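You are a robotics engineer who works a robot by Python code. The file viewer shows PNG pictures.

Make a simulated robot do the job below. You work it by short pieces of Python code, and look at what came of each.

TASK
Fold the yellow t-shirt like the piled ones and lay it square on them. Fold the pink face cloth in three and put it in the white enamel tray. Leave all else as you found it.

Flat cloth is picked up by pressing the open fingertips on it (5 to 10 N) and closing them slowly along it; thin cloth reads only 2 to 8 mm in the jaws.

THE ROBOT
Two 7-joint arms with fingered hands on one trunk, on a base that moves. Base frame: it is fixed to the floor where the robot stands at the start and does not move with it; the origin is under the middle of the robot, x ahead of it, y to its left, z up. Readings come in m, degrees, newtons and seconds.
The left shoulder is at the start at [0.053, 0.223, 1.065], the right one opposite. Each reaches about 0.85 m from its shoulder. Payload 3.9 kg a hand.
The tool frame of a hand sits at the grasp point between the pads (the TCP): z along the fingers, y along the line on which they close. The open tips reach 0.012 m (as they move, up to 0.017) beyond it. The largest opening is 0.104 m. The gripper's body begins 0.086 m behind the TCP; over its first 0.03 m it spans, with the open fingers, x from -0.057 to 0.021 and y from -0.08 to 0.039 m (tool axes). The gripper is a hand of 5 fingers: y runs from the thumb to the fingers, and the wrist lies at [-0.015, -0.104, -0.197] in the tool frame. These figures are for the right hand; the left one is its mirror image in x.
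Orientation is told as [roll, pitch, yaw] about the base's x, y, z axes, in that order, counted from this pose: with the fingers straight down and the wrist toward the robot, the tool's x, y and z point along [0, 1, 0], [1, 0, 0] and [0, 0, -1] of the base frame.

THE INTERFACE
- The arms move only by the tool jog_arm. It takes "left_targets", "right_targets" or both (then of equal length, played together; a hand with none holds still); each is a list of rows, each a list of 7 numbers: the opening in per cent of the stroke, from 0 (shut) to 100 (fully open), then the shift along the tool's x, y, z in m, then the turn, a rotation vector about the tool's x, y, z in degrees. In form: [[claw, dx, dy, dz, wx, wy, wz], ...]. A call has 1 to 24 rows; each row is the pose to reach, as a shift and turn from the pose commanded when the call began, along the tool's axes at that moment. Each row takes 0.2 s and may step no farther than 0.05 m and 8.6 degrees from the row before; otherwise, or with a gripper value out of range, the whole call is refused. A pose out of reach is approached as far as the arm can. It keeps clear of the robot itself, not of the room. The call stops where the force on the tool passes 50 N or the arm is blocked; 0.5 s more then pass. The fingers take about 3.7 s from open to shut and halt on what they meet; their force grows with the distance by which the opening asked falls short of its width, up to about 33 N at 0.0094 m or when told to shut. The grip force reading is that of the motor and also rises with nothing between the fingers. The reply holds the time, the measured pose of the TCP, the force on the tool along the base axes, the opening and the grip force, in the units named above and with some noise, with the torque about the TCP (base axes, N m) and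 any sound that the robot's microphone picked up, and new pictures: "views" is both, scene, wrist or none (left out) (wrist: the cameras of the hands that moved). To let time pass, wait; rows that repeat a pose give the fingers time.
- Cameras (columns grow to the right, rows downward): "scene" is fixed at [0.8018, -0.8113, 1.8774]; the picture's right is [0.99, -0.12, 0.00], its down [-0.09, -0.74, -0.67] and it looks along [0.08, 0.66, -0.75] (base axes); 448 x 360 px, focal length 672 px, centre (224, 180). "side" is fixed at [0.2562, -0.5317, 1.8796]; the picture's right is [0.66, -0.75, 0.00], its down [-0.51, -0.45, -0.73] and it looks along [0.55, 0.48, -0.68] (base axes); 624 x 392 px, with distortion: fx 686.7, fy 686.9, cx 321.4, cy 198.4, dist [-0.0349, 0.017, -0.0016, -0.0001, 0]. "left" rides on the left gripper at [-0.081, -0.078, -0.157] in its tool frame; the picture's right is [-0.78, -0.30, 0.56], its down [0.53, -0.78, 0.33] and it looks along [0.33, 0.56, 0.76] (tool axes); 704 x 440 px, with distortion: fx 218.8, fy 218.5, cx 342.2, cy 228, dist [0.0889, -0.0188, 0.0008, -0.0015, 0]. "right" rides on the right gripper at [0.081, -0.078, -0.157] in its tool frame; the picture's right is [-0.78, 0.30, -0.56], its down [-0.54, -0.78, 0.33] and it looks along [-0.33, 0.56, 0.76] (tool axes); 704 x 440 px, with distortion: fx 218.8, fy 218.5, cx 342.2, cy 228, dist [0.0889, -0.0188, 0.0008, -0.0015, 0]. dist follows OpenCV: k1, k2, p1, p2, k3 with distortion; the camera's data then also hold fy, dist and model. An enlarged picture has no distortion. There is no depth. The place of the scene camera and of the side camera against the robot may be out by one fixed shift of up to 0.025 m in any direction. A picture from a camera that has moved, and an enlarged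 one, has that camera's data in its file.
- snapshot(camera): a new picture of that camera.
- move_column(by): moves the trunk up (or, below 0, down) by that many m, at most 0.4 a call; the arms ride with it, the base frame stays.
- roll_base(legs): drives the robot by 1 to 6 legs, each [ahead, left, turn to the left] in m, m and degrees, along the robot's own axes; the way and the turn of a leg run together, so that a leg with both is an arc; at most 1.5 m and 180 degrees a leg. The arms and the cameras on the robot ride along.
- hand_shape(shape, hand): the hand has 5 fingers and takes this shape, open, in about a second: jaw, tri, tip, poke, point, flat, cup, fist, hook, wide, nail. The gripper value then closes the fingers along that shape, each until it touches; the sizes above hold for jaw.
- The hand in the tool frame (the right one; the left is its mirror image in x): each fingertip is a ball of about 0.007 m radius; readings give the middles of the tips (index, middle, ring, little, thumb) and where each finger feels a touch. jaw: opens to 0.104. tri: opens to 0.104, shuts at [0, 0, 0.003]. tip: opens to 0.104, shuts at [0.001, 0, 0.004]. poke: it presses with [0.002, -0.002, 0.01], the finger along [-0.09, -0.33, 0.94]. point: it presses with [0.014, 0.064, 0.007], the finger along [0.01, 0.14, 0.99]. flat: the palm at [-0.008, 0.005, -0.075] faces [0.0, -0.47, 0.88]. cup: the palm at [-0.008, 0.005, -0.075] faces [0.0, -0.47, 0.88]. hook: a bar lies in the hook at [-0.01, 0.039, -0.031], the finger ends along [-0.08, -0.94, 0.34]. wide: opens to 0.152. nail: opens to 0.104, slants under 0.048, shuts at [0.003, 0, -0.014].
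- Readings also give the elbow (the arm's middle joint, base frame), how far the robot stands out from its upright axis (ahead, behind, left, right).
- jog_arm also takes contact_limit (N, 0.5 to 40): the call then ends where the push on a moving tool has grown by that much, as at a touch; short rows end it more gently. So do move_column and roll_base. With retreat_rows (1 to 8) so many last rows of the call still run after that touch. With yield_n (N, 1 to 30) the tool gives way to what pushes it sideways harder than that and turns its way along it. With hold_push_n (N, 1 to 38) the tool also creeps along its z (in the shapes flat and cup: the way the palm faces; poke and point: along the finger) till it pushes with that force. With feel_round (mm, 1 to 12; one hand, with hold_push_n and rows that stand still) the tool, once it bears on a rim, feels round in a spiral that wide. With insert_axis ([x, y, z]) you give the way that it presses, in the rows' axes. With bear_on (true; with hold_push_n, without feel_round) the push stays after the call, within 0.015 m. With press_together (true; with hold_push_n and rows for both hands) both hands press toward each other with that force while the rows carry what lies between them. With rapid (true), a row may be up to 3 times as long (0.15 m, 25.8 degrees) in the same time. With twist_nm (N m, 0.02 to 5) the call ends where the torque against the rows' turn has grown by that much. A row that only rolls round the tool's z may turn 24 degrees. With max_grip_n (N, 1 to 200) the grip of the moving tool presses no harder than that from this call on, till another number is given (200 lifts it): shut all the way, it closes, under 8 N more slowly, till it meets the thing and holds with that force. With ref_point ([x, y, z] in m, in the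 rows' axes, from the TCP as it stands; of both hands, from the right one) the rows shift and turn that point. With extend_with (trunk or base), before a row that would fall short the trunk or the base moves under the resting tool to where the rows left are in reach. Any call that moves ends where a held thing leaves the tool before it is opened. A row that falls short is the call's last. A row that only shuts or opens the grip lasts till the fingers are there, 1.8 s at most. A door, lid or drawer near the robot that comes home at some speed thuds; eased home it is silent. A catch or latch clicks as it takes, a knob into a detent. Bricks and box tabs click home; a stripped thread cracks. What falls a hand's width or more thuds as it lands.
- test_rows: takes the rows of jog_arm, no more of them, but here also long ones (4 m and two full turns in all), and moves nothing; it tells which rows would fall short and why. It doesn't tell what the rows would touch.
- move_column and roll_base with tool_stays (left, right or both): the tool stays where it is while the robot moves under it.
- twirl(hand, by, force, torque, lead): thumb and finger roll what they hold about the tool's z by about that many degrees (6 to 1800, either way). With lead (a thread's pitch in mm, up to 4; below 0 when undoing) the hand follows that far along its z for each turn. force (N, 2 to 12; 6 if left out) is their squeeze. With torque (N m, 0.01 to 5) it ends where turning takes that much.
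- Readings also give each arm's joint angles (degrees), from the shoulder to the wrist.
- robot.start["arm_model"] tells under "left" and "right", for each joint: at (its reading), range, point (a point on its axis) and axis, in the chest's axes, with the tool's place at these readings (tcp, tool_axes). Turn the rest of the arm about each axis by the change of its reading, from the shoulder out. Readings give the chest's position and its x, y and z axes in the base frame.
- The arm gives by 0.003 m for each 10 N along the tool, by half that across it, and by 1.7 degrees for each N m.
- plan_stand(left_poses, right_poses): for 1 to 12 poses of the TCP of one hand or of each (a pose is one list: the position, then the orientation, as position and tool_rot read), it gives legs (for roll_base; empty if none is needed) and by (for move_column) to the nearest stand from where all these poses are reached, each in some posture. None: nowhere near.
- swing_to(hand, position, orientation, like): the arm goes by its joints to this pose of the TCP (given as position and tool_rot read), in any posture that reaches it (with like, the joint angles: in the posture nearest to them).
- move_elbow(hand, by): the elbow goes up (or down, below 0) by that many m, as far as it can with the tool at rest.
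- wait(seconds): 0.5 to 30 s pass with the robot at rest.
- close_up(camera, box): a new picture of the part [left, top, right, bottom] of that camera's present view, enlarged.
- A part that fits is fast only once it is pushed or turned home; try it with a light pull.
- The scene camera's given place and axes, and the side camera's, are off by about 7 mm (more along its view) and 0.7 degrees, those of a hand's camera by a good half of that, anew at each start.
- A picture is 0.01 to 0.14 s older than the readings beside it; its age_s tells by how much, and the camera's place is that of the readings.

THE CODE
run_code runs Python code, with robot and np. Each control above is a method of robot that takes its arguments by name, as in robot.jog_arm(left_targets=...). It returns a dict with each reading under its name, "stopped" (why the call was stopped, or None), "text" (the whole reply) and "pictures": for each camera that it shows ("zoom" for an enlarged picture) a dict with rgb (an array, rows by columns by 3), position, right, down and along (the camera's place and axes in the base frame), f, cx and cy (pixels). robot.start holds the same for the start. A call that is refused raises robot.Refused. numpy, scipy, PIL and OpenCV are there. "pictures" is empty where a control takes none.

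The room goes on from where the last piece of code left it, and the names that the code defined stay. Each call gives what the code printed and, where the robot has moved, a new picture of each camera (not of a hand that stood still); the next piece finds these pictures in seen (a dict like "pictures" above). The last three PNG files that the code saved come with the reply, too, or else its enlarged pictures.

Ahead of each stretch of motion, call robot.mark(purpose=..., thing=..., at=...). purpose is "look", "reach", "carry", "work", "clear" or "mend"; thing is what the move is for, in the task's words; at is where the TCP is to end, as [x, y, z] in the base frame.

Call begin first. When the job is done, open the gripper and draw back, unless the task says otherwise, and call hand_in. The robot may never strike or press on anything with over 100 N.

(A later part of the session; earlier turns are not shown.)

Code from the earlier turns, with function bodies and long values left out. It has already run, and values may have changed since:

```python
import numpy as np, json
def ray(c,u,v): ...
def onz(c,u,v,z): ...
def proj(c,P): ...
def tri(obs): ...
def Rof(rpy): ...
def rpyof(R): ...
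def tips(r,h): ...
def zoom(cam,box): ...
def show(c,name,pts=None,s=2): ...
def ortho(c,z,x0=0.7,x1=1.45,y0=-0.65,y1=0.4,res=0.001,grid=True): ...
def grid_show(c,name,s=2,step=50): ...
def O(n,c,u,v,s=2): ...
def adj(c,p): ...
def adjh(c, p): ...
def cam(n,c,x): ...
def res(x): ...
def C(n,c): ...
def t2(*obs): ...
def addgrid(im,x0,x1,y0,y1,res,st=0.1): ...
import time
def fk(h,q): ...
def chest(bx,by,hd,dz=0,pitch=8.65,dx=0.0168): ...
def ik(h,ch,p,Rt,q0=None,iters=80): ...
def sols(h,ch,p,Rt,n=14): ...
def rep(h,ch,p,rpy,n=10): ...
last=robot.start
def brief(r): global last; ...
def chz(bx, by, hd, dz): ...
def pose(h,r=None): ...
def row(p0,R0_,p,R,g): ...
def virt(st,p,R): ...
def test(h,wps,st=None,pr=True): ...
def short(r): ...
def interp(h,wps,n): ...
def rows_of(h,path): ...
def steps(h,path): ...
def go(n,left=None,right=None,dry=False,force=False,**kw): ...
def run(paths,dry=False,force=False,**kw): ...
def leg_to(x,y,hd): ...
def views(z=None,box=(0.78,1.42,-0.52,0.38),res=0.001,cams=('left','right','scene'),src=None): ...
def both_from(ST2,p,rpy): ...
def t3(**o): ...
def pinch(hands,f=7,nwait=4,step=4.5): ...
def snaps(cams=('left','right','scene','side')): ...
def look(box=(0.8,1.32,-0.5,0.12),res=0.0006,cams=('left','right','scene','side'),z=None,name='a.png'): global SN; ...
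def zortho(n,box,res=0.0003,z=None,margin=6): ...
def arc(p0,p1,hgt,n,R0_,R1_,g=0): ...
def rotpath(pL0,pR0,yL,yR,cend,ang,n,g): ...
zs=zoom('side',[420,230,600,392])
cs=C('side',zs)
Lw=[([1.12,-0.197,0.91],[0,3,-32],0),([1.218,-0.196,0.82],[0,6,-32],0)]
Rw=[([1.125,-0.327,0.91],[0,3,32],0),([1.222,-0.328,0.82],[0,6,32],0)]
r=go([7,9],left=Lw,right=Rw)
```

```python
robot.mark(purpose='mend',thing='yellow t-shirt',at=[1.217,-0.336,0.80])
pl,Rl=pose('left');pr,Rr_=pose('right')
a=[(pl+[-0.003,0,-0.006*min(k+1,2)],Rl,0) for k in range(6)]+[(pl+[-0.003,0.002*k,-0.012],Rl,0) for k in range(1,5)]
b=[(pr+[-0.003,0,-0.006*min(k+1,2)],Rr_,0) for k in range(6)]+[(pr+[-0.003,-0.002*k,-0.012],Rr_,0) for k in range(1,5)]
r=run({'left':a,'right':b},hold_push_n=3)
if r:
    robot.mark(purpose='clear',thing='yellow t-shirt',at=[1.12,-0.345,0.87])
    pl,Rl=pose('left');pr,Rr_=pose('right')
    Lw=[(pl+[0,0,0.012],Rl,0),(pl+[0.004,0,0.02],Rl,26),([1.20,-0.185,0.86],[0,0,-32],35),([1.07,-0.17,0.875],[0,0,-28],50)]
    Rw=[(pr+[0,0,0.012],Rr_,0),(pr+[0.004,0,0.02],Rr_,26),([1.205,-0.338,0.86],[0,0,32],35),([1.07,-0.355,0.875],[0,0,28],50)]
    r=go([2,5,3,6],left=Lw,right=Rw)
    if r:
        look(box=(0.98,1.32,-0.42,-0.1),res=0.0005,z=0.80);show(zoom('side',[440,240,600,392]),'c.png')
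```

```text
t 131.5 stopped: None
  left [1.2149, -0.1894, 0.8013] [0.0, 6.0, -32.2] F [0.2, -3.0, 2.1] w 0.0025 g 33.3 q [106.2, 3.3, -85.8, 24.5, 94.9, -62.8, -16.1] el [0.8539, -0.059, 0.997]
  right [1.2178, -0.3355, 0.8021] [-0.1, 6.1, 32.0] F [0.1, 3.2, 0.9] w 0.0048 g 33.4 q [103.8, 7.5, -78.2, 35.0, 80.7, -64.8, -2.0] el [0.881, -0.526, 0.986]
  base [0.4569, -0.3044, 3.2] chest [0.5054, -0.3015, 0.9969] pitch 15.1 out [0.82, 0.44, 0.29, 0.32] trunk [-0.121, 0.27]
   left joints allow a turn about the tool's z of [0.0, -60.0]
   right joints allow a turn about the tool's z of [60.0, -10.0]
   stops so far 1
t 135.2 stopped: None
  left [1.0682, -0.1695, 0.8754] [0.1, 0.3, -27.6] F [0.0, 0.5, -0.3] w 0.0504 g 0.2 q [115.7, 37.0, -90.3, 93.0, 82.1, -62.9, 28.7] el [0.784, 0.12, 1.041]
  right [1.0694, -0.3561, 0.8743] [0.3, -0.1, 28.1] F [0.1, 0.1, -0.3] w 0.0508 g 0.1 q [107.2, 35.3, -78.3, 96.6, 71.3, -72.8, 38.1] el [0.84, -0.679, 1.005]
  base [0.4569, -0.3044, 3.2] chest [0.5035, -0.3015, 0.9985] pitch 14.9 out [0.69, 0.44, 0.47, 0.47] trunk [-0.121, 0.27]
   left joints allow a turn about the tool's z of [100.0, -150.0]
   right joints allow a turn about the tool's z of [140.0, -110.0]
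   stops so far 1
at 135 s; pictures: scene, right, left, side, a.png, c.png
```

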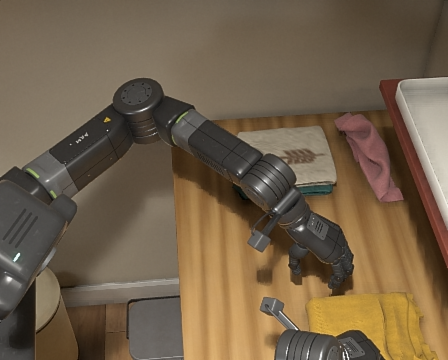

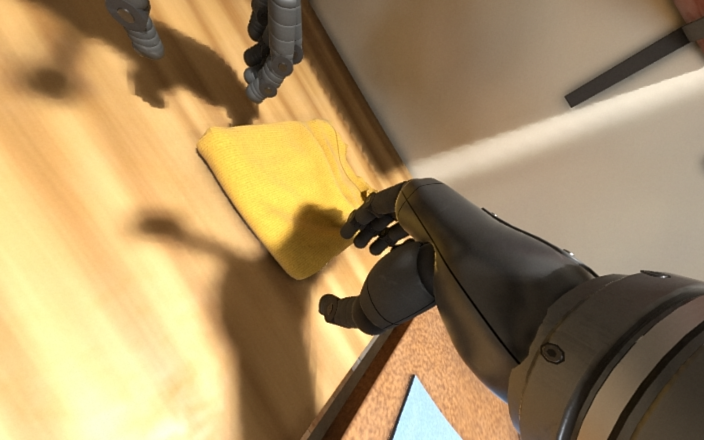

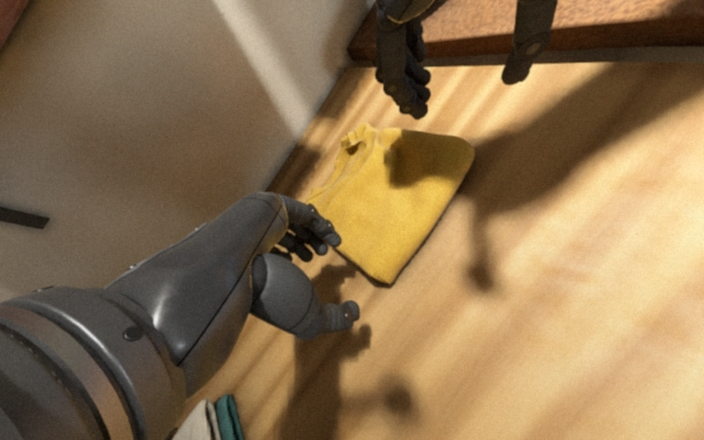

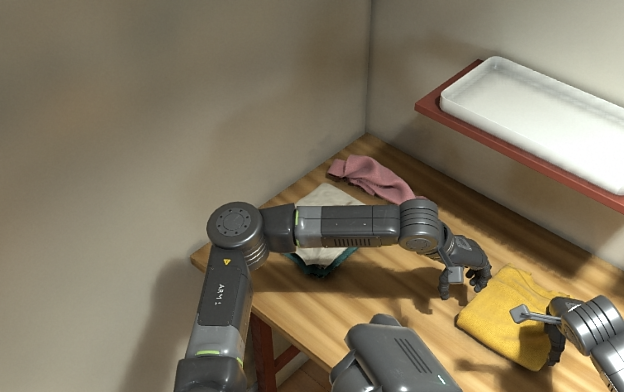

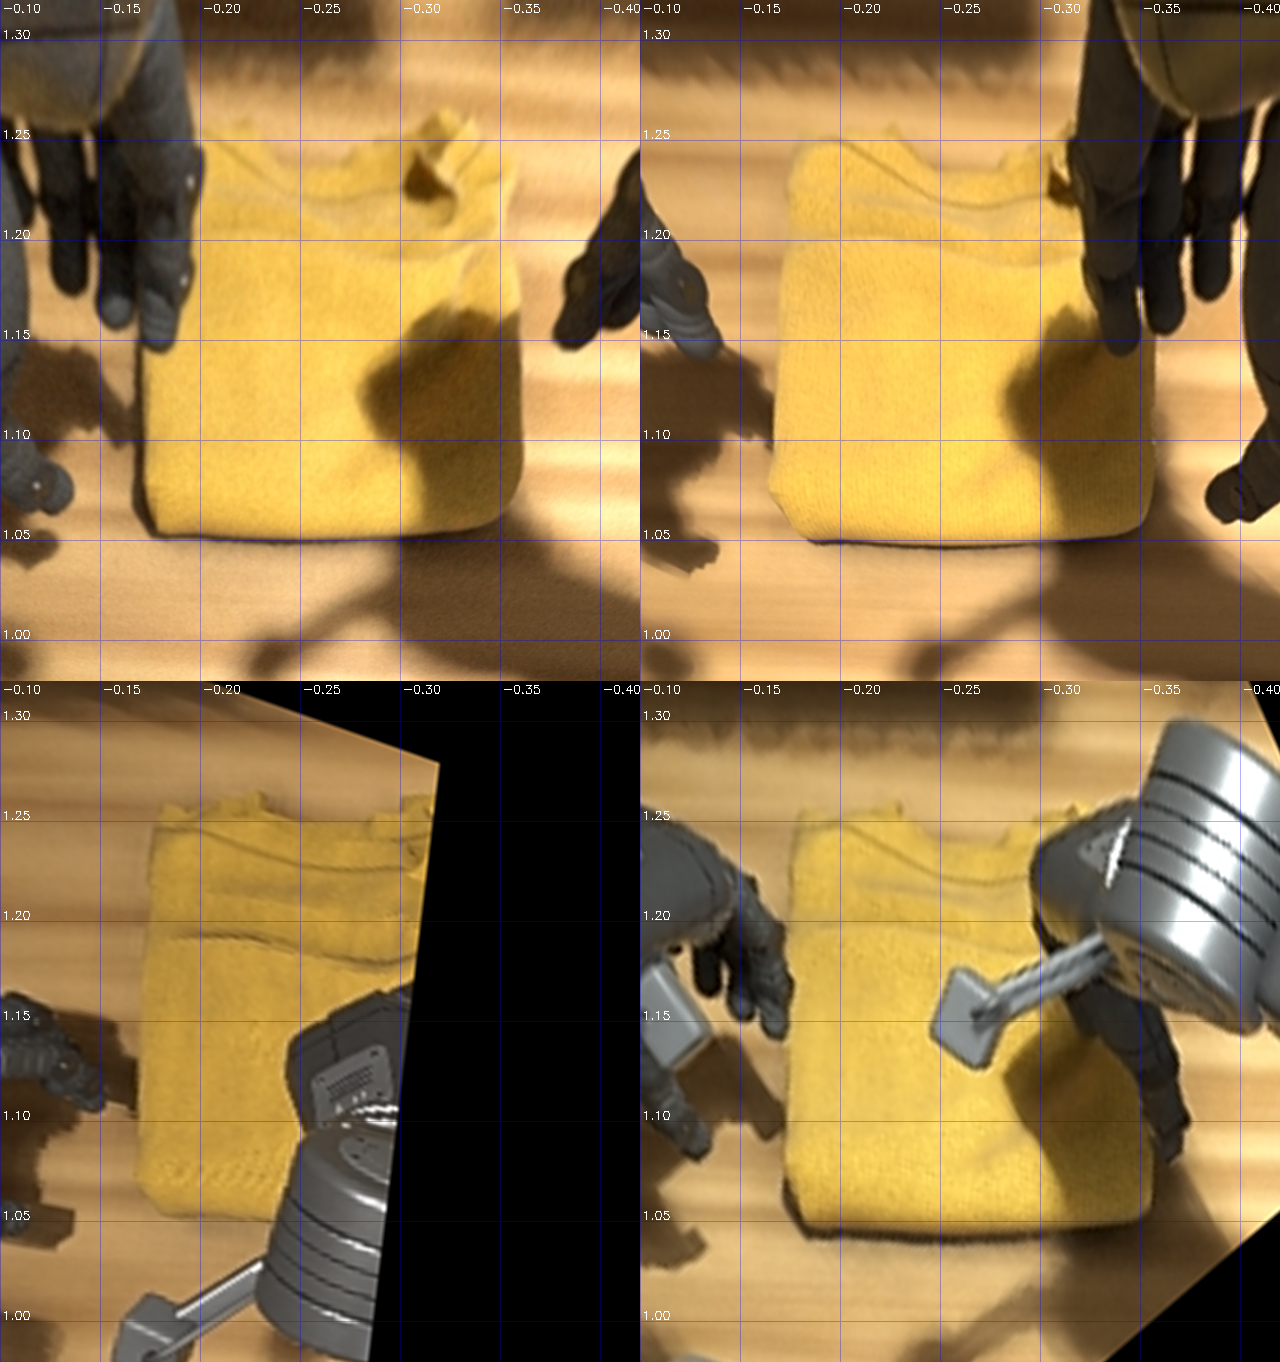

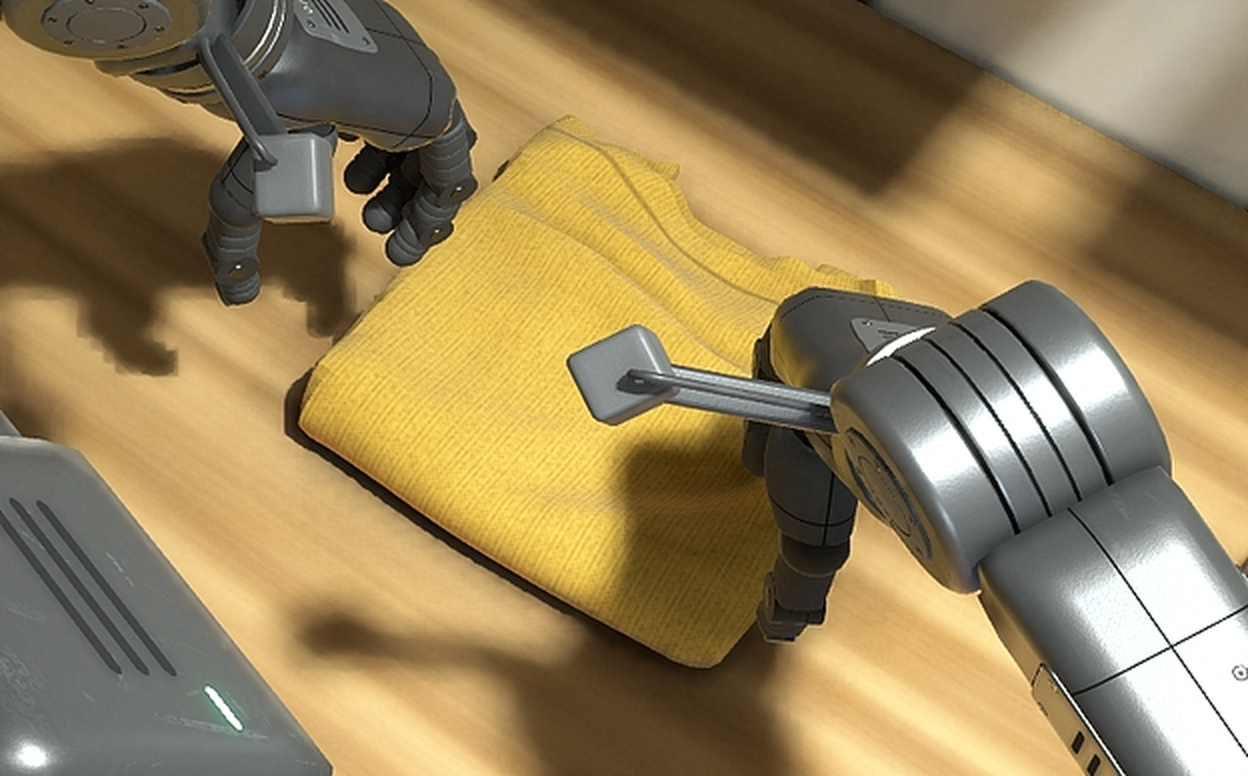

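```python
ST3=(0.58,-0.25,25)
for h,y,yaw,p0 in [('left',0.249,3,[1.0,0.05,1.04]),('right',0.119,52,[1.05,-0.07,1.04])]:
    print(h,short(test(h,[(p0,[0,-10,yaw]),([0.965,y,1.05],[0,-12,yaw]),([1.06,y,0.955],[0,-5,yaw]),([1.17,y,0.84],[0,5,yaw])],ST3,False)))
robot.mark(purpose='reach',thing='yellow t-shirt',at=[1.068,-0.33,0.80])
r=go([4,3],left=[([1.064,-0.197,0.835],[0,0,-19],48),([1.064,-0.200,0.810],[0,0,-18],48)],right=[([1.068,-0.333,0.835],[0,0,35],48),([1.068,-0.331,0.810],[0,0,36],48)])
if r: print(tips(r,'left').round(3),tips(r,'right').round(3))
```

```text
left every row is in reach
right right hand would fall short: row 2, 3, 4 (row 2: the arm would meet the other arm; short by 0.08 m and 0.0 degrees; another posture of the arm reaches the last pose; with extend_with the robot looks for a place from which the rows
t 138.0 stopped: None
  left [1.0642, -0.1997, 0.81] [-0.3, 0.0, -18.0] F [-0.2, 0.1, 0.8] w 0.0496 g 0.0 q [112.1, 33.0, -95.8, 97.3, 68.2, -61.2, 50.5] el [0.801, 0.101, 1.021]
  right [1.0695, -0.3313, 0.8109] [-0.2, 0.3, 35.8] F [0.4, 0.1, -0.2] w 0.0502 g 0.0 q [101.9, 33.1, -81.6, 95.3, 68.9, -65.2, 32.4] el [0.847, -0.668, 0.975]
  base [0.4569, -0.3044, 3.2] chest [0.5048, -0.3015, 0.9964] pitch 15.1 out [0.68, 0.44, 0.45, 0.46] trunk [-0.121, 0.27]
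   left joints allow a turn about the tool's z of [120.0, -140.0]
   right joints allow a turn about the tool's z of [150.0, -110.0]
   stops so far 1
[[ 1.093 -0.215  0.805]
 [ 1.097 -0.2    0.806]
 [ 1.103 -0.183  0.809]
 [ 1.111 -0.17   0.822]
 [ 1.033 -0.19   0.807]] [[ 1.092 -0.307  0.807]
 [ 1.103 -0.321  0.807]
 [ 1.113 -0.335  0.81 ]
 [ 1.123 -0.346  0.823]
 [ 1.043 -0.35   0.808]]
at 138 s; pictures: scene, right, left, side
```

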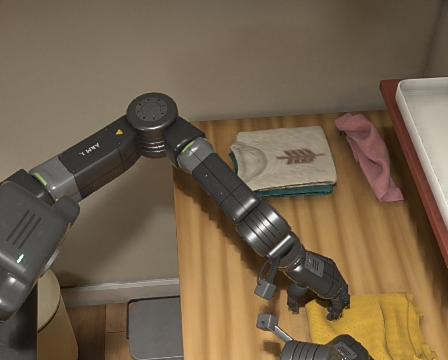

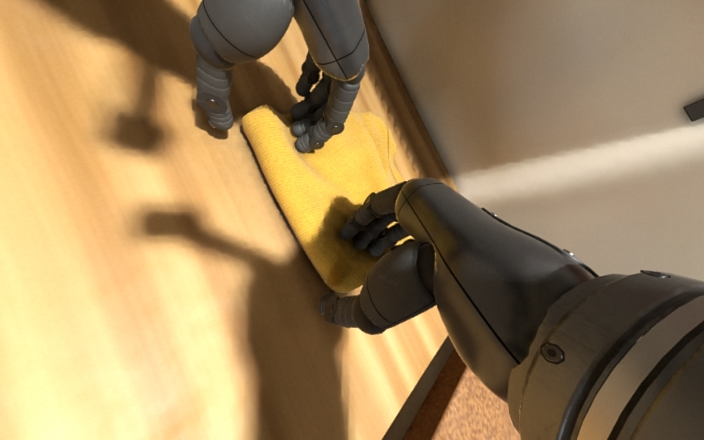

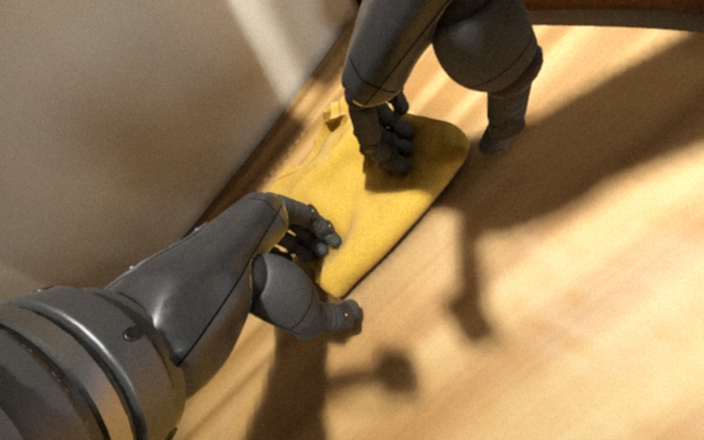

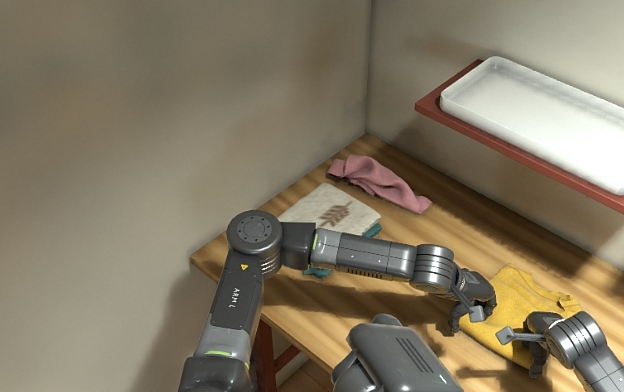

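```python
def test2(wl,wr,st=None):
    a={}
    for h,wps in [('left',wl),('right',wr)]:
        p0,Rr_=pose(h);rows=[]
        for p,rpy in wps:
            R=Rof(rpy) if np.size(rpy)==3 else rpy
            if st is not None: p,R=virt(st,p,R)
            rows.append(row(p0,Rr_,p,R,0))
        a[h+'_targets']=rows
    print('\n'.join(l[:260] for l in robot.test_rows(**a)['text'].split('\n') if 'fingertips at' not in l))
W={}
for h,y,yaw,p0 in [('left',0.249,3,[1.0,0.05,1.04]),('right',0.119,52,[1.05,-0.07,1.04])]:
    W[h]=[(p0,[0,-10,yaw]),([0.965,y,1.05],[0,-12,yaw]),([1.06,y,0.955],[0,-5,yaw]),([1.17,y,0.84],[0,5,yaw])]
test2(W['left'],W['right'],ST3)
robot.mark(purpose='work',thing='yellow t-shirt',at=[1.068,-0.33,0.798])
r=pinch(['left','right'],f=7,nwait=6)
show(zoom('left',[260,100,500,350]),'a.png',s=1.5);show(zoom('right',[190,90,440,350]),'b.png',s=1.5)
```

```text
every row is in reach
t 143.1 stopped: None
  left [1.0651, -0.1998, 0.8001] [-0.4, -0.5, -17.9] F [1.2, 1.5, 6.6] w 0.0099 g 33.5 q [110.8, 33.0, -96.0, 97.3, 66.4, -60.2, 51.2] el [0.801, 0.101, 1.014]
  right [1.0702, -0.3301, 0.7979] [-0.2, -0.5, 35.9] F [1.3, 0.1, 8.3] w 0.0088 g 32.7 q [100.1, 33.3, -81.9, 95.6, 66.8, -63.5, 32.9] el [0.846, -0.669, 0.966]
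  base [0.4569, -0.3044, 3.2] chest [0.5034, -0.3014, 0.9966] pitch 15.0 out [0.67, 0.44, 0.45, 0.46] trunk [-0.121, 0.27]
   left_mean force [1.07, -0.28, 5.36]
   right_mean force [1.02, 0.88, 5.35]
   left joints allow a turn about the tool's z of [120.0, -140.0]
   right joints allow a turn about the tool's z of [150.0, -110.0]
   stops so far 1
left [[-0.0147, 0.0147, 0.0035], [0.0116, 0.012, 0.0016], [0.0263, 0.0097, -0.0006], [0.0427, 0.0114, -0.0123], [-0.006, 0.001, -0.0019]]
right [[0.0089, 0.013, 0.0043], [-0.0108, 0.0135, 0.0026], [-0.0265, 0.0104, 0.0007], [-0.0415, 0.0105, -0.0128], [0.0029, -0.0025, -0.0006]]
at 145 s; pictures: scene, right, left, side, a.png, b.png
```

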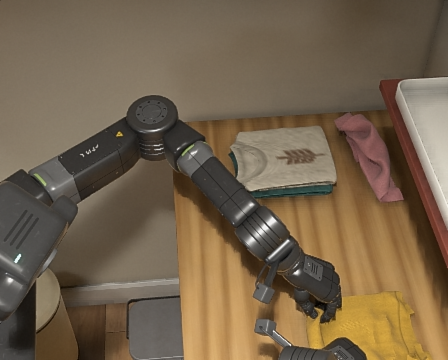

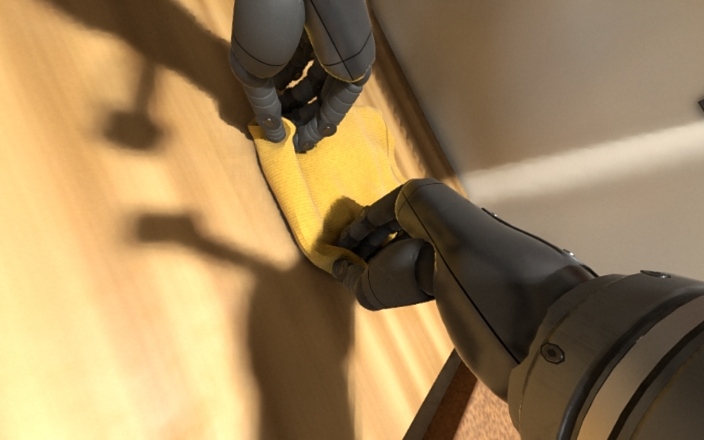

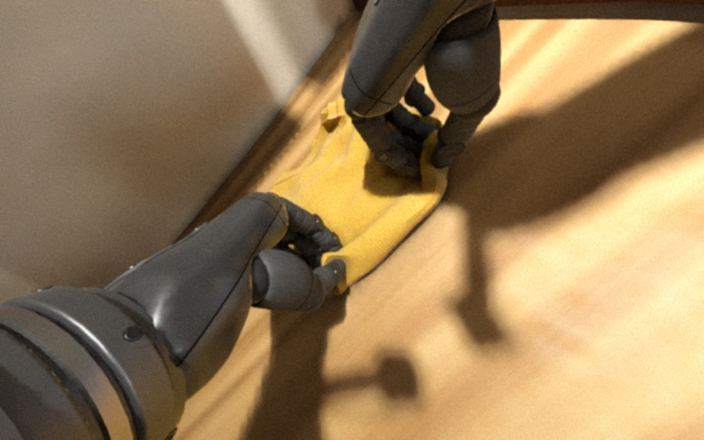

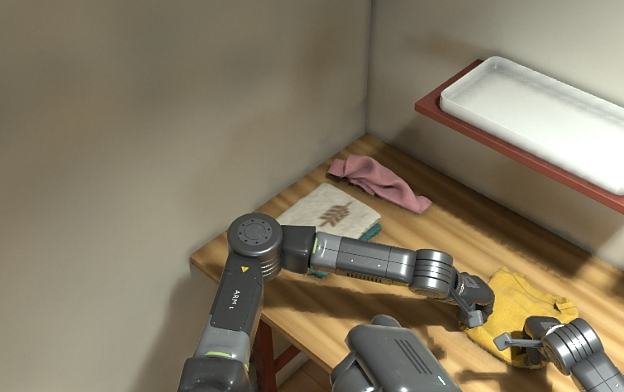

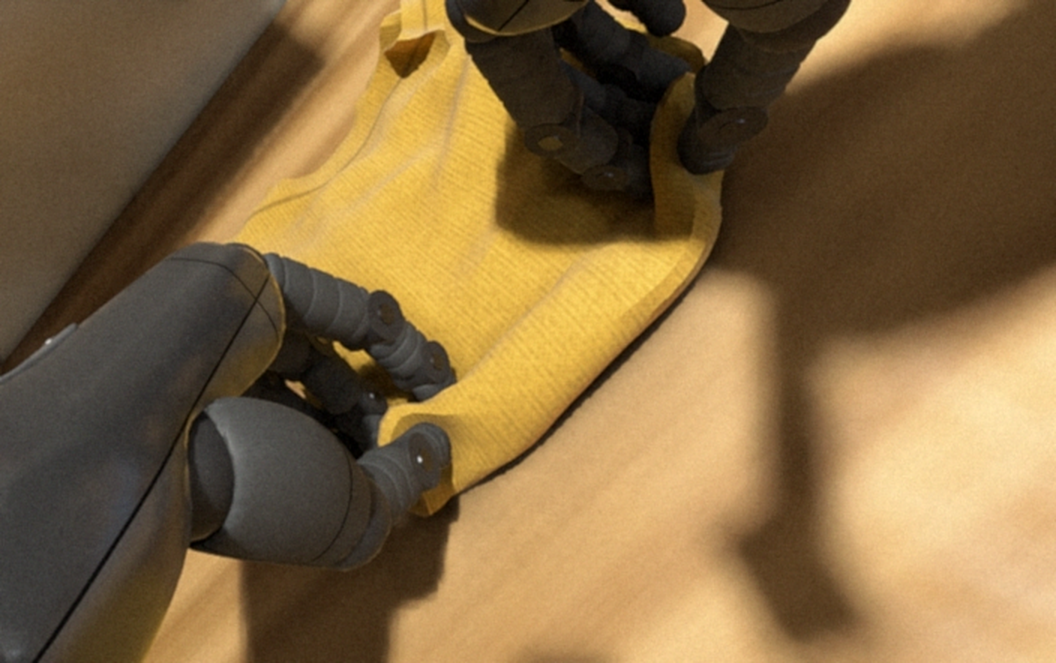

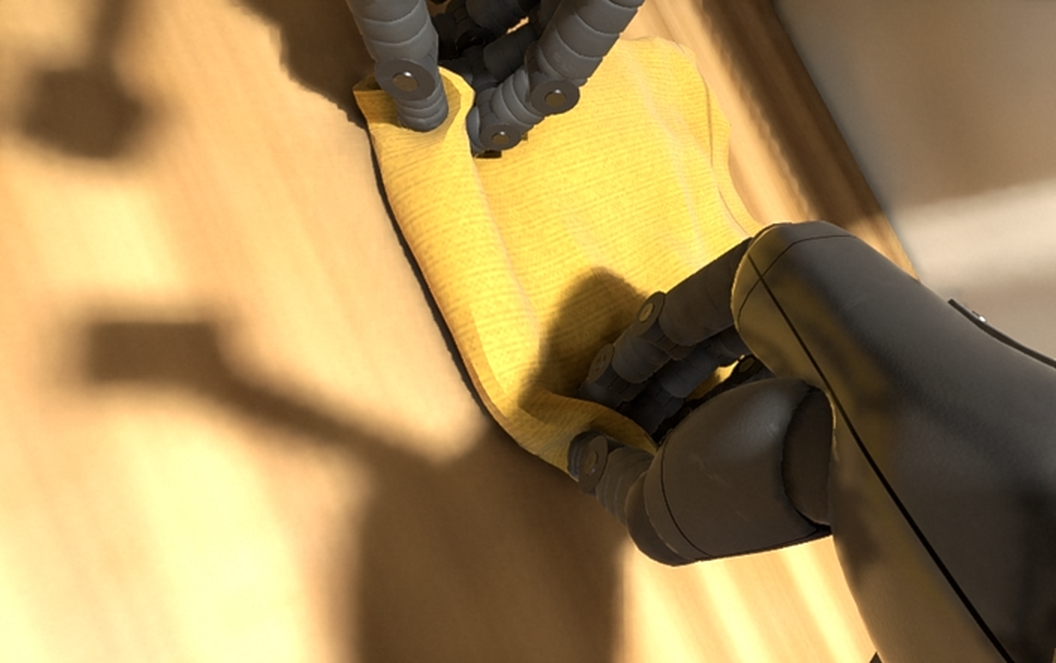

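```python
robot.mark(purpose='carry',thing='yellow t-shirt',at=[1.0,-0.30,1.045])
Lw=[([1.068,-0.199,0.835],[0,0,-18],0),([1.06,-0.19,0.94],[0,-3,-18],0),([1.0,-0.168,1.045],[0,-8,-18],0)]
Rw=[([1.072,-0.331,0.835],[0,0,36],0),([1.064,-0.324,0.94],[0,-3,35],0),([1.002,-0.303,1.045],[0,-8,34],0)]
r=go([4,7,9],left=Lw,right=Rw)
if r:
    time.sleep(1.5)
    SN=snaps();show(SN['left'],'a.png',s=1.5);show(SN['right'],'b.png',s=1.5);show(zoom('side',[400,220,600,392]),'c.png')
```

```text
t 149.3 stopped: None
  left [1.0004, -0.1692, 1.0418] [0.2, -7.5, -18.4] F [-0.7, 0.3, -0.7] w 0.0059 g 32.6 q [133.3, 40.2, -81.7, 102.2, 86.4, -78.3, 44.4] el [0.746, 0.132, 1.113]
  right [1.0032, -0.302, 1.0403] [0.1, -7.1, 33.9] F [0.1, 0.6, 0.0] w 0.0071 g 32.4 q [123.4, 29.0, -69.2, 98.0, 81.5, -83.2, 41.1] el [0.839, -0.648, 1.086]
  base [0.4569, -0.3044, 3.2] chest [0.5046, -0.3011, 0.9954] pitch 15.1 out [0.6, 0.44, 0.49, 0.44] trunk [-0.121, 0.27]
   left joints allow a turn about the tool's z of [120.0, -140.0]
   right joints allow a turn about the tool's z of [130.0, -110.0]
   stops so far 1
at 151 s; pictures: scene, right, left, side, a.png, b.png, c.png
```

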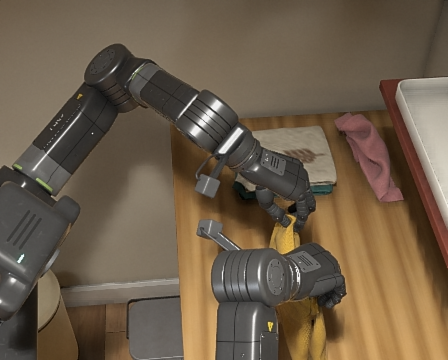

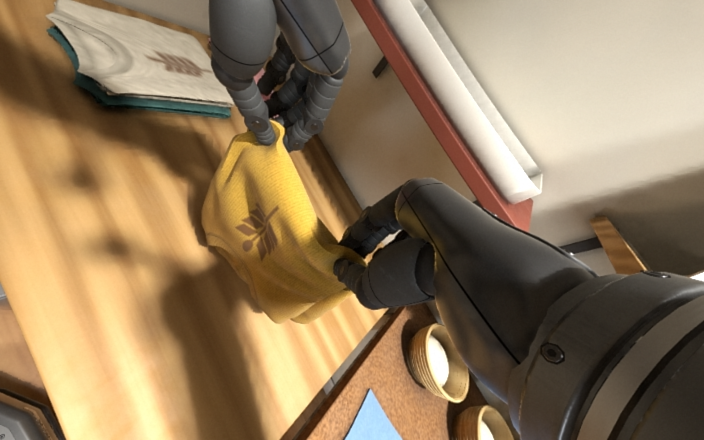

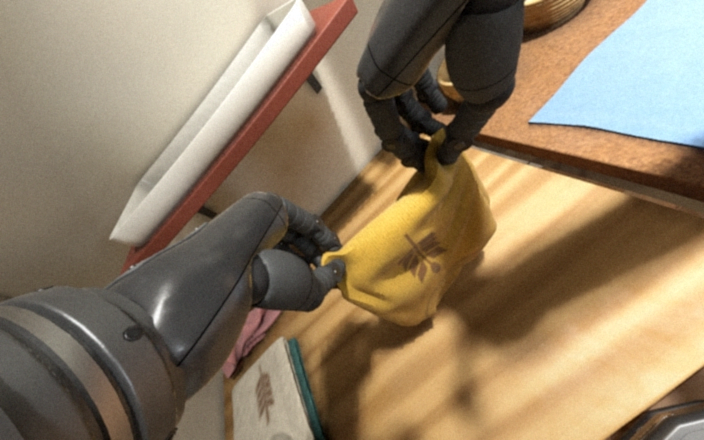

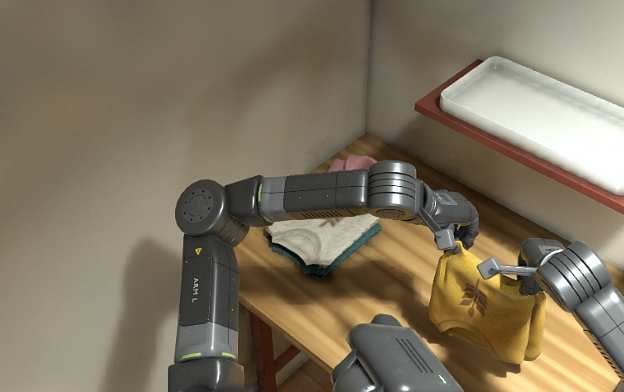

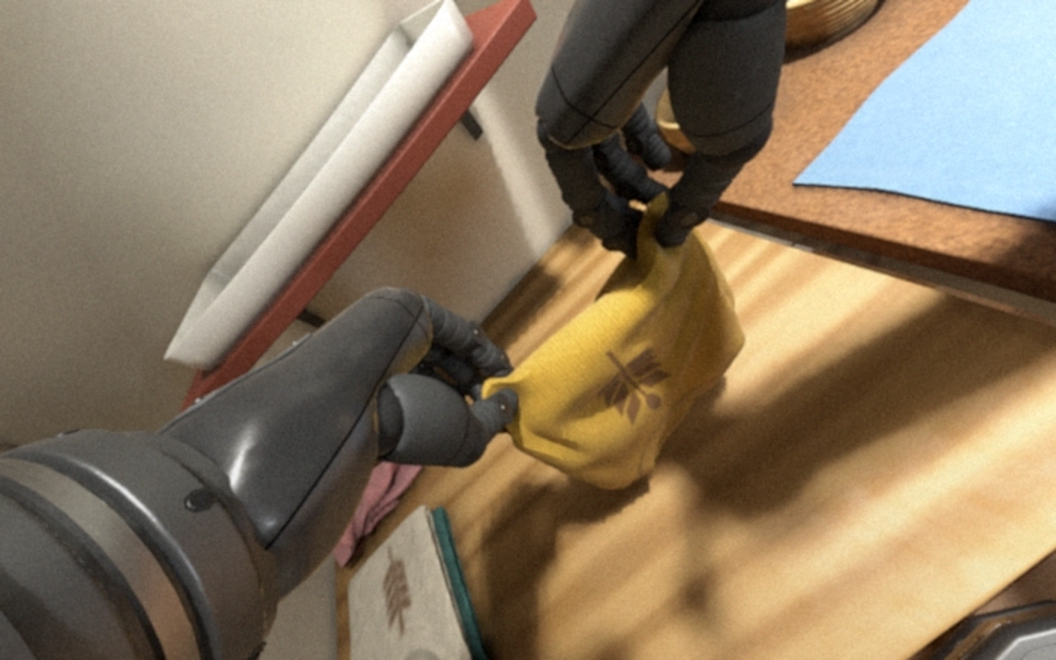

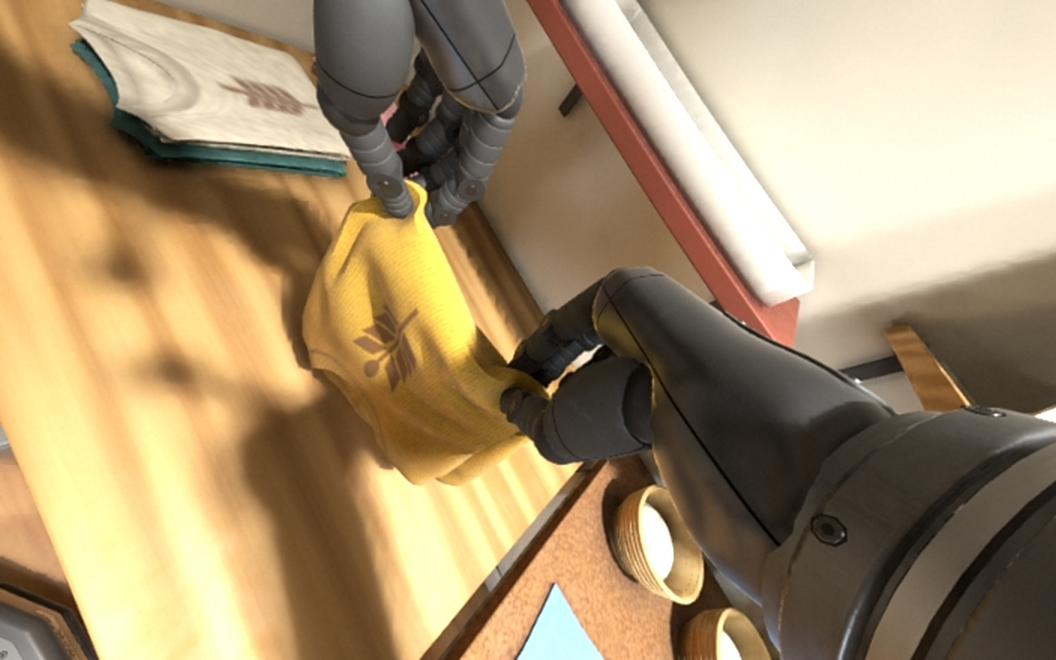

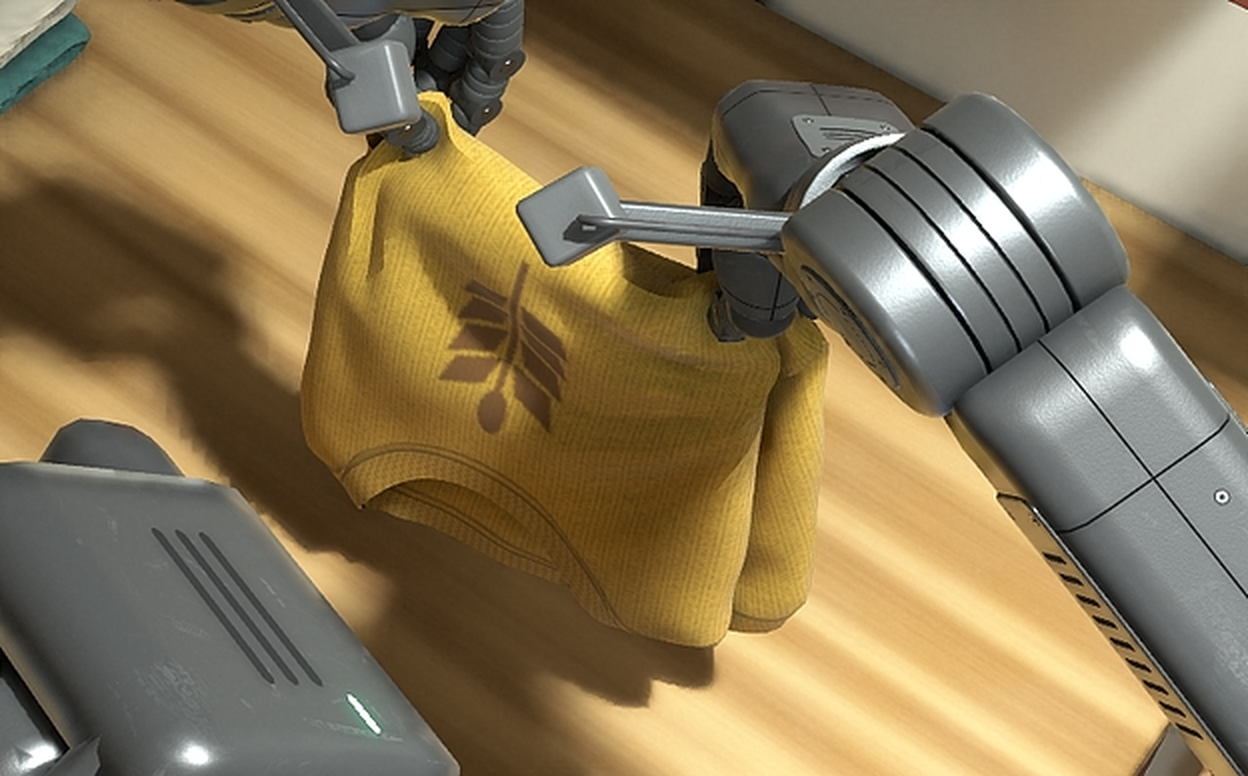

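```python
zs=zoom('side',[400,220,600,392]);zr=zoom('right',[180,180,330,330]);show(zr,'a.png');zc=zoom('scene',[260,290,348,360]);show(zc,'b.png')
print('bud',tri([(C('side',zs),492/2,411/2),(C('right',SN['right']),372/1.5,368/1.5),(C('left',SN['left']),653/1.5,401/1.5)]))
print('stem',tri([(C('side',zs),526/2,264/2),(C('right',SN['right']),417/1.5,311/1.5),(C('left',SN['left']),609/1.5,352/1.5)]))
for z in [0.82,0.83,0.84,0.85]:
    P=onz(C('side',zs),362/2,508/2,z);print(z,P.round(3),proj(C('right',zr),P)*2)
```

```text
bud (array([ 0.9857, -0.2313,  0.9413]), [0.0011, 0.0017, 0.001])
stem (array([ 0.9823, -0.2322,  1.0316]), [0.0016, 0.0019, 0.0009])
0.82 [ 0.998 -0.181  0.82 ] [[470.45194693 373.48502914]]
0.83 [ 0.992 -0.184  0.83 ] [[457.50777393 379.27953299]]
0.84 [ 0.985 -0.187  0.84 ] [[443.59657562 385.50692907]]
0.85 [ 0.978 -0.191  0.85 ] [[428.60578116 392.21761011]]
at 151 s; pictures: a.png, b.png
```

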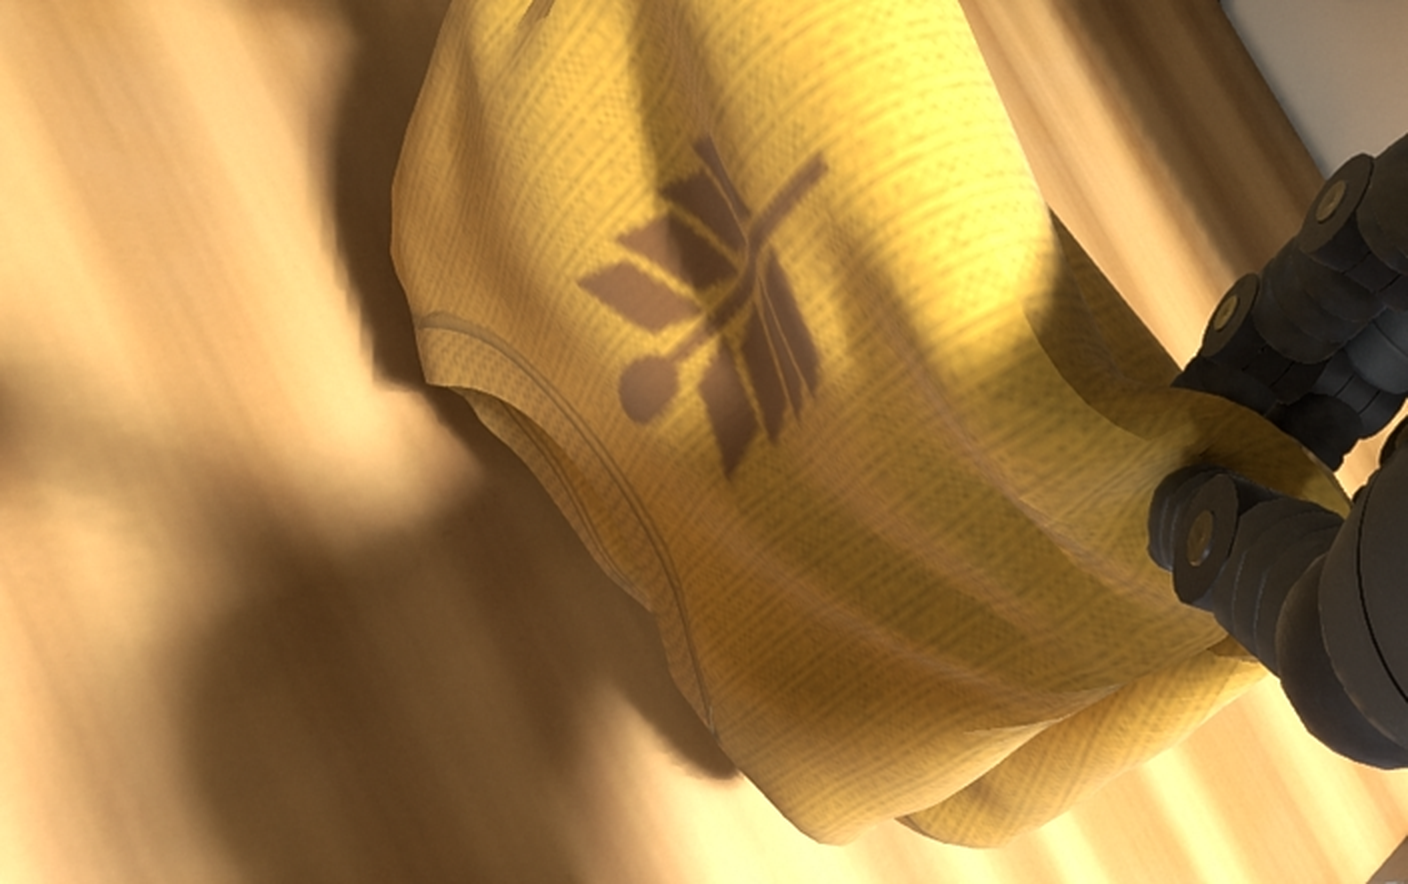

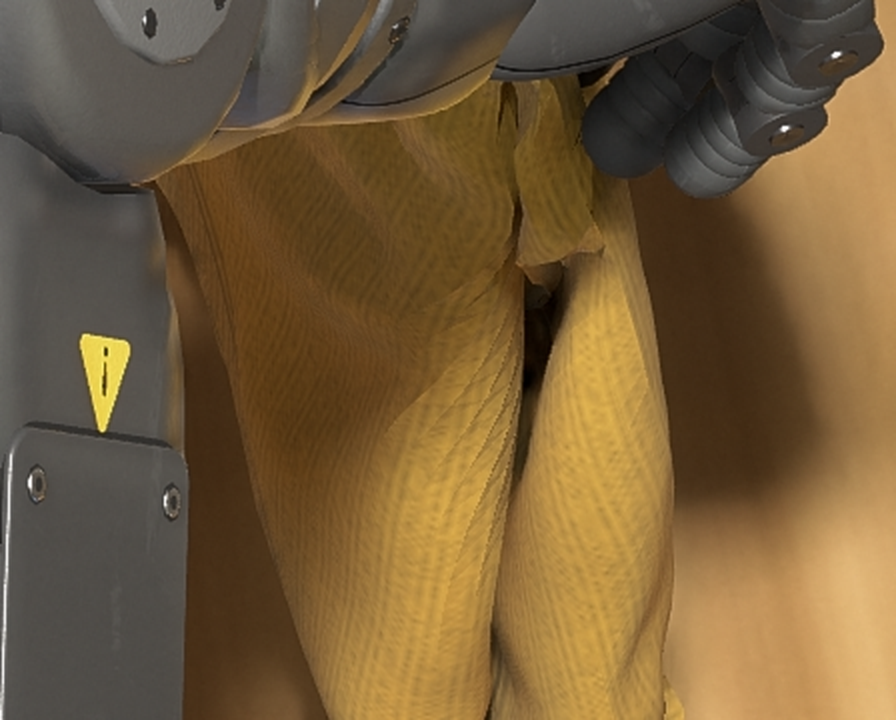

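```python
ST3=(0.585,-0.265,29)
robot.mark(purpose='carry',thing='yellow t-shirt',at=[1.075,-0.03,1.04])
lg=leg_to(*ST3);print(lg)
r=robot.roll_base(legs=[lg]);brief(r)
def sim(h,path):
    ch=(np.array(last['chest position']),np.array(last['chest axes']).T);q=np.array(last[h+'_joint angles']);out=[]
    for p,R,g in path:
        q,e,P=ik(h,ch,p,R,q);out.append((e,q.copy(),P))
    return out
```

```text
[0.13514086289076935, 0.002350499661268083, 25.8]
t 153.0 stopped: None
  left [1.0129, 0.0965, 1.0406] [0.1, -7.3, 7.7] F [-0.4, 0.0, -0.9] w 0.0057 g 32.9 q [133.2, 40.1, -81.7, 102.1, 86.5, -78.3, 44.4] el [0.651, 0.255, 1.113]
  right [1.0739, -0.0212, 1.0396] [-0.2, -7.3, 60.1] F [-0.1, 1.0, -0.3] w 0.0069 g 32.8 q [123.4, 29.1, -69.2, 98.2, 81.2, -83.1, 41.2] el [1.079, -0.405, 1.086]
  base [0.5834, -0.2636, 29.6] chest [0.6257, -0.2406, 0.9953] pitch 15.2 out [0.6, 0.44, 0.49, 0.44] trunk [-0.12, 0.272]
   stops so far 1
at 154 s; pictures: scene, right, left, side
```

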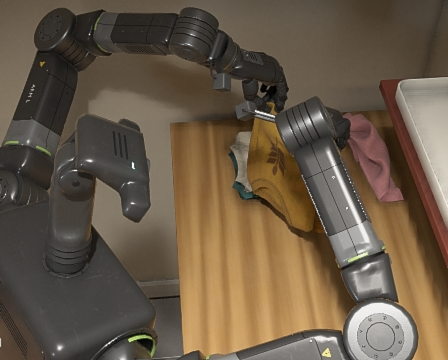

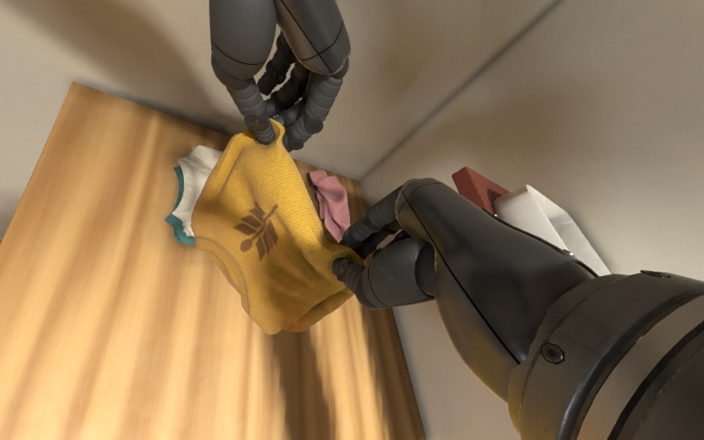

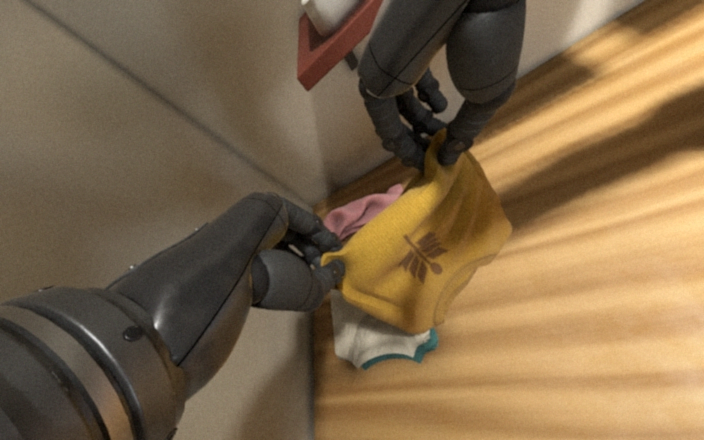

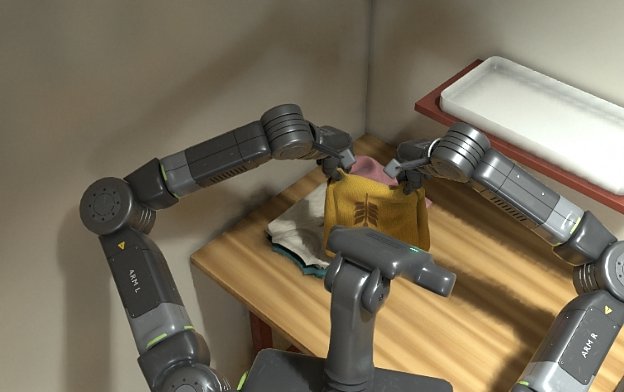

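```python
Lw=[([0.975,0.251,1.032],[0,-8,1],0)];Rw=[([0.975,0.117,1.032],[0,-8,47],0)]
Lw2=[([0.992,0.251,1.005],[0,-7,1],0),([1.075,0.251,0.935],[0,-4,1],0),([1.162,0.251,0.848],[0,0,1],0)]
Rw2=[([0.992,0.117,1.005],[0,-7,47],0),([1.075,0.117,0.935],[0,-4,47],0),([1.162,0.117,0.848],[0,0,47],0)]
for h,w in [('left',Lw+Lw2),('right',Rw+Rw2)]:
    o=sim(h,interp(h,w,[12,3,6,6]))
    for i in [5,11,14,20,26]: print(h,i,round(o[i][0],4),o[i][1].round(),'el',o[i][2][3].round(3),'wr',o[i][2][5].round(3))
go([12,3,4,4],left=Lw+Lw2,right=Rw+Rw2,dry=True)
```

```text
left 5 0.0 [129.  53. -80.  96.  92. -76.  22.] el [0.592 0.285 1.076] wr [0.849 0.213 1.22 ]
left 11 0.0 [127.  56. -79.  90.  96. -74.  10.] el [0.581 0.289 1.064] wr [0.844 0.264 1.213]
left 14 0.0 [124.  54. -80.  90.  94. -72.  10.] el [0.592 0.29  1.057] wr [0.864 0.264 1.188]
left 20 0.0 [117.  42. -84.  76.  91. -65.   7.] el [0.666 0.274 1.041] wr [0.957 0.264 1.124]
left 26 0.0 [109.  24. -86.  49.  91. -60.  -4.] el [0.759 0.222 1.009] wr [1.057 0.264 1.045]
right 5 0.0 [128.   9. -74.  89.  74. -86.  58.] el [ 1.043 -0.296  1.118] wr [ 0.93  -0.034  1.22 ]
right 11 0.0001 [130.   0. -77.  82.  72. -88.  66.] el [ 1.016 -0.254  1.127] wr [0.897 0.011 1.213]
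right 14 0.0 [127.   2. -79.  83.  70. -86.  65.] el [ 1.026 -0.258  1.111] wr [0.916 0.013 1.188]
right 20 0.0 [118.   6. -83.  78.  68. -77.  56.] el [ 1.052 -0.273  1.064] wr [1.006 0.021 1.125]
right 26 0.0 [110.   6. -86.  62.  68. -67.  42.] el [ 1.059 -0.268  1.013] wr [1.102 0.03  1.045]
steps {'left': (np.float64(0.0322), np.float64(1.0)), 'right': (np.float64(0.0322), np.float64(1.09))}
every row is in reach
at 155 s; pictures: scene, side
```

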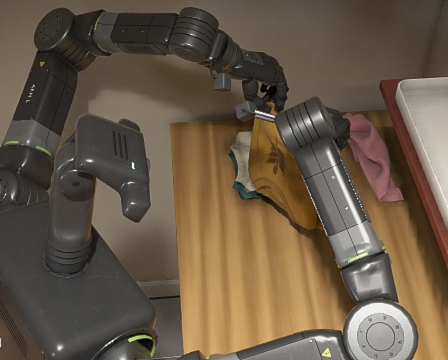

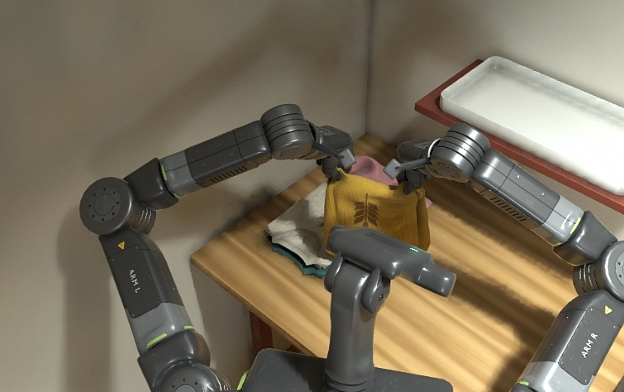

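```python
robot.mark(purpose='carry',thing='yellow t-shirt',at=[0.975,0.117,1.032])
pl,_=pose('left');pr,_=pose('right')
Lw=[([1.005,0.115,1.042],[0,-7,7],0),([0.98,0.232,1.042],[0,-8,2],0),([0.975,0.251,1.036],[0,-8,1],0)]
Rw=[([1.058,-0.007,1.041],[0,-7,58],0),([0.988,0.099,1.042],[0,-8,49],0),([0.975,0.117,1.036],[0,-8,47],0)]
r=go([3,9,4],left=Lw,right=Rw)
if r:
    time.sleep(1.5)
    SN=snaps();za=zoom('left',[300,170,540,410]);zb=zoom('right',[150,120,390,360]);zc=zoom('side',[240,120,420,300])
    show(za,'a.png');show(zb,'b.png');show(zc,'c.png')
```

```text
t 159.3 stopped: None
  left [0.9743, 0.2502, 1.0369] [0.1, -8.2, 1.3] F [-0.8, -0.4, -1.0] w 0.0057 g 32.9 q [128.0, 55.4, -78.5, 90.2, 95.9, -75.2, 10.5] el [0.5811, 0.287, 1.066]
  right [0.9746, 0.1164, 1.0363] [0.2, -8.3, 47.0] F [0.4, 1.2, 0.0] w 0.0069 g 32.9 q [130.0, 0.2, -75.6, 82.5, 71.3, -88.6, 65.6] el [1.015, -0.256, 1.126]
  base [0.5835, -0.2636, 29.6] chest [0.6254, -0.2392, 0.9935] pitch 15.3 out [0.64, 0.44, 0.56, 0.28] trunk [-0.12, 0.272]
   left joints allow a turn about the tool's z of [80.0, -150.0]
   right joints allow a turn about the tool's z of [50.0, -110.0]
   stops so far 1
at 160 s; pictures: scene, right, left, side, a.png, b.png, c.png
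```

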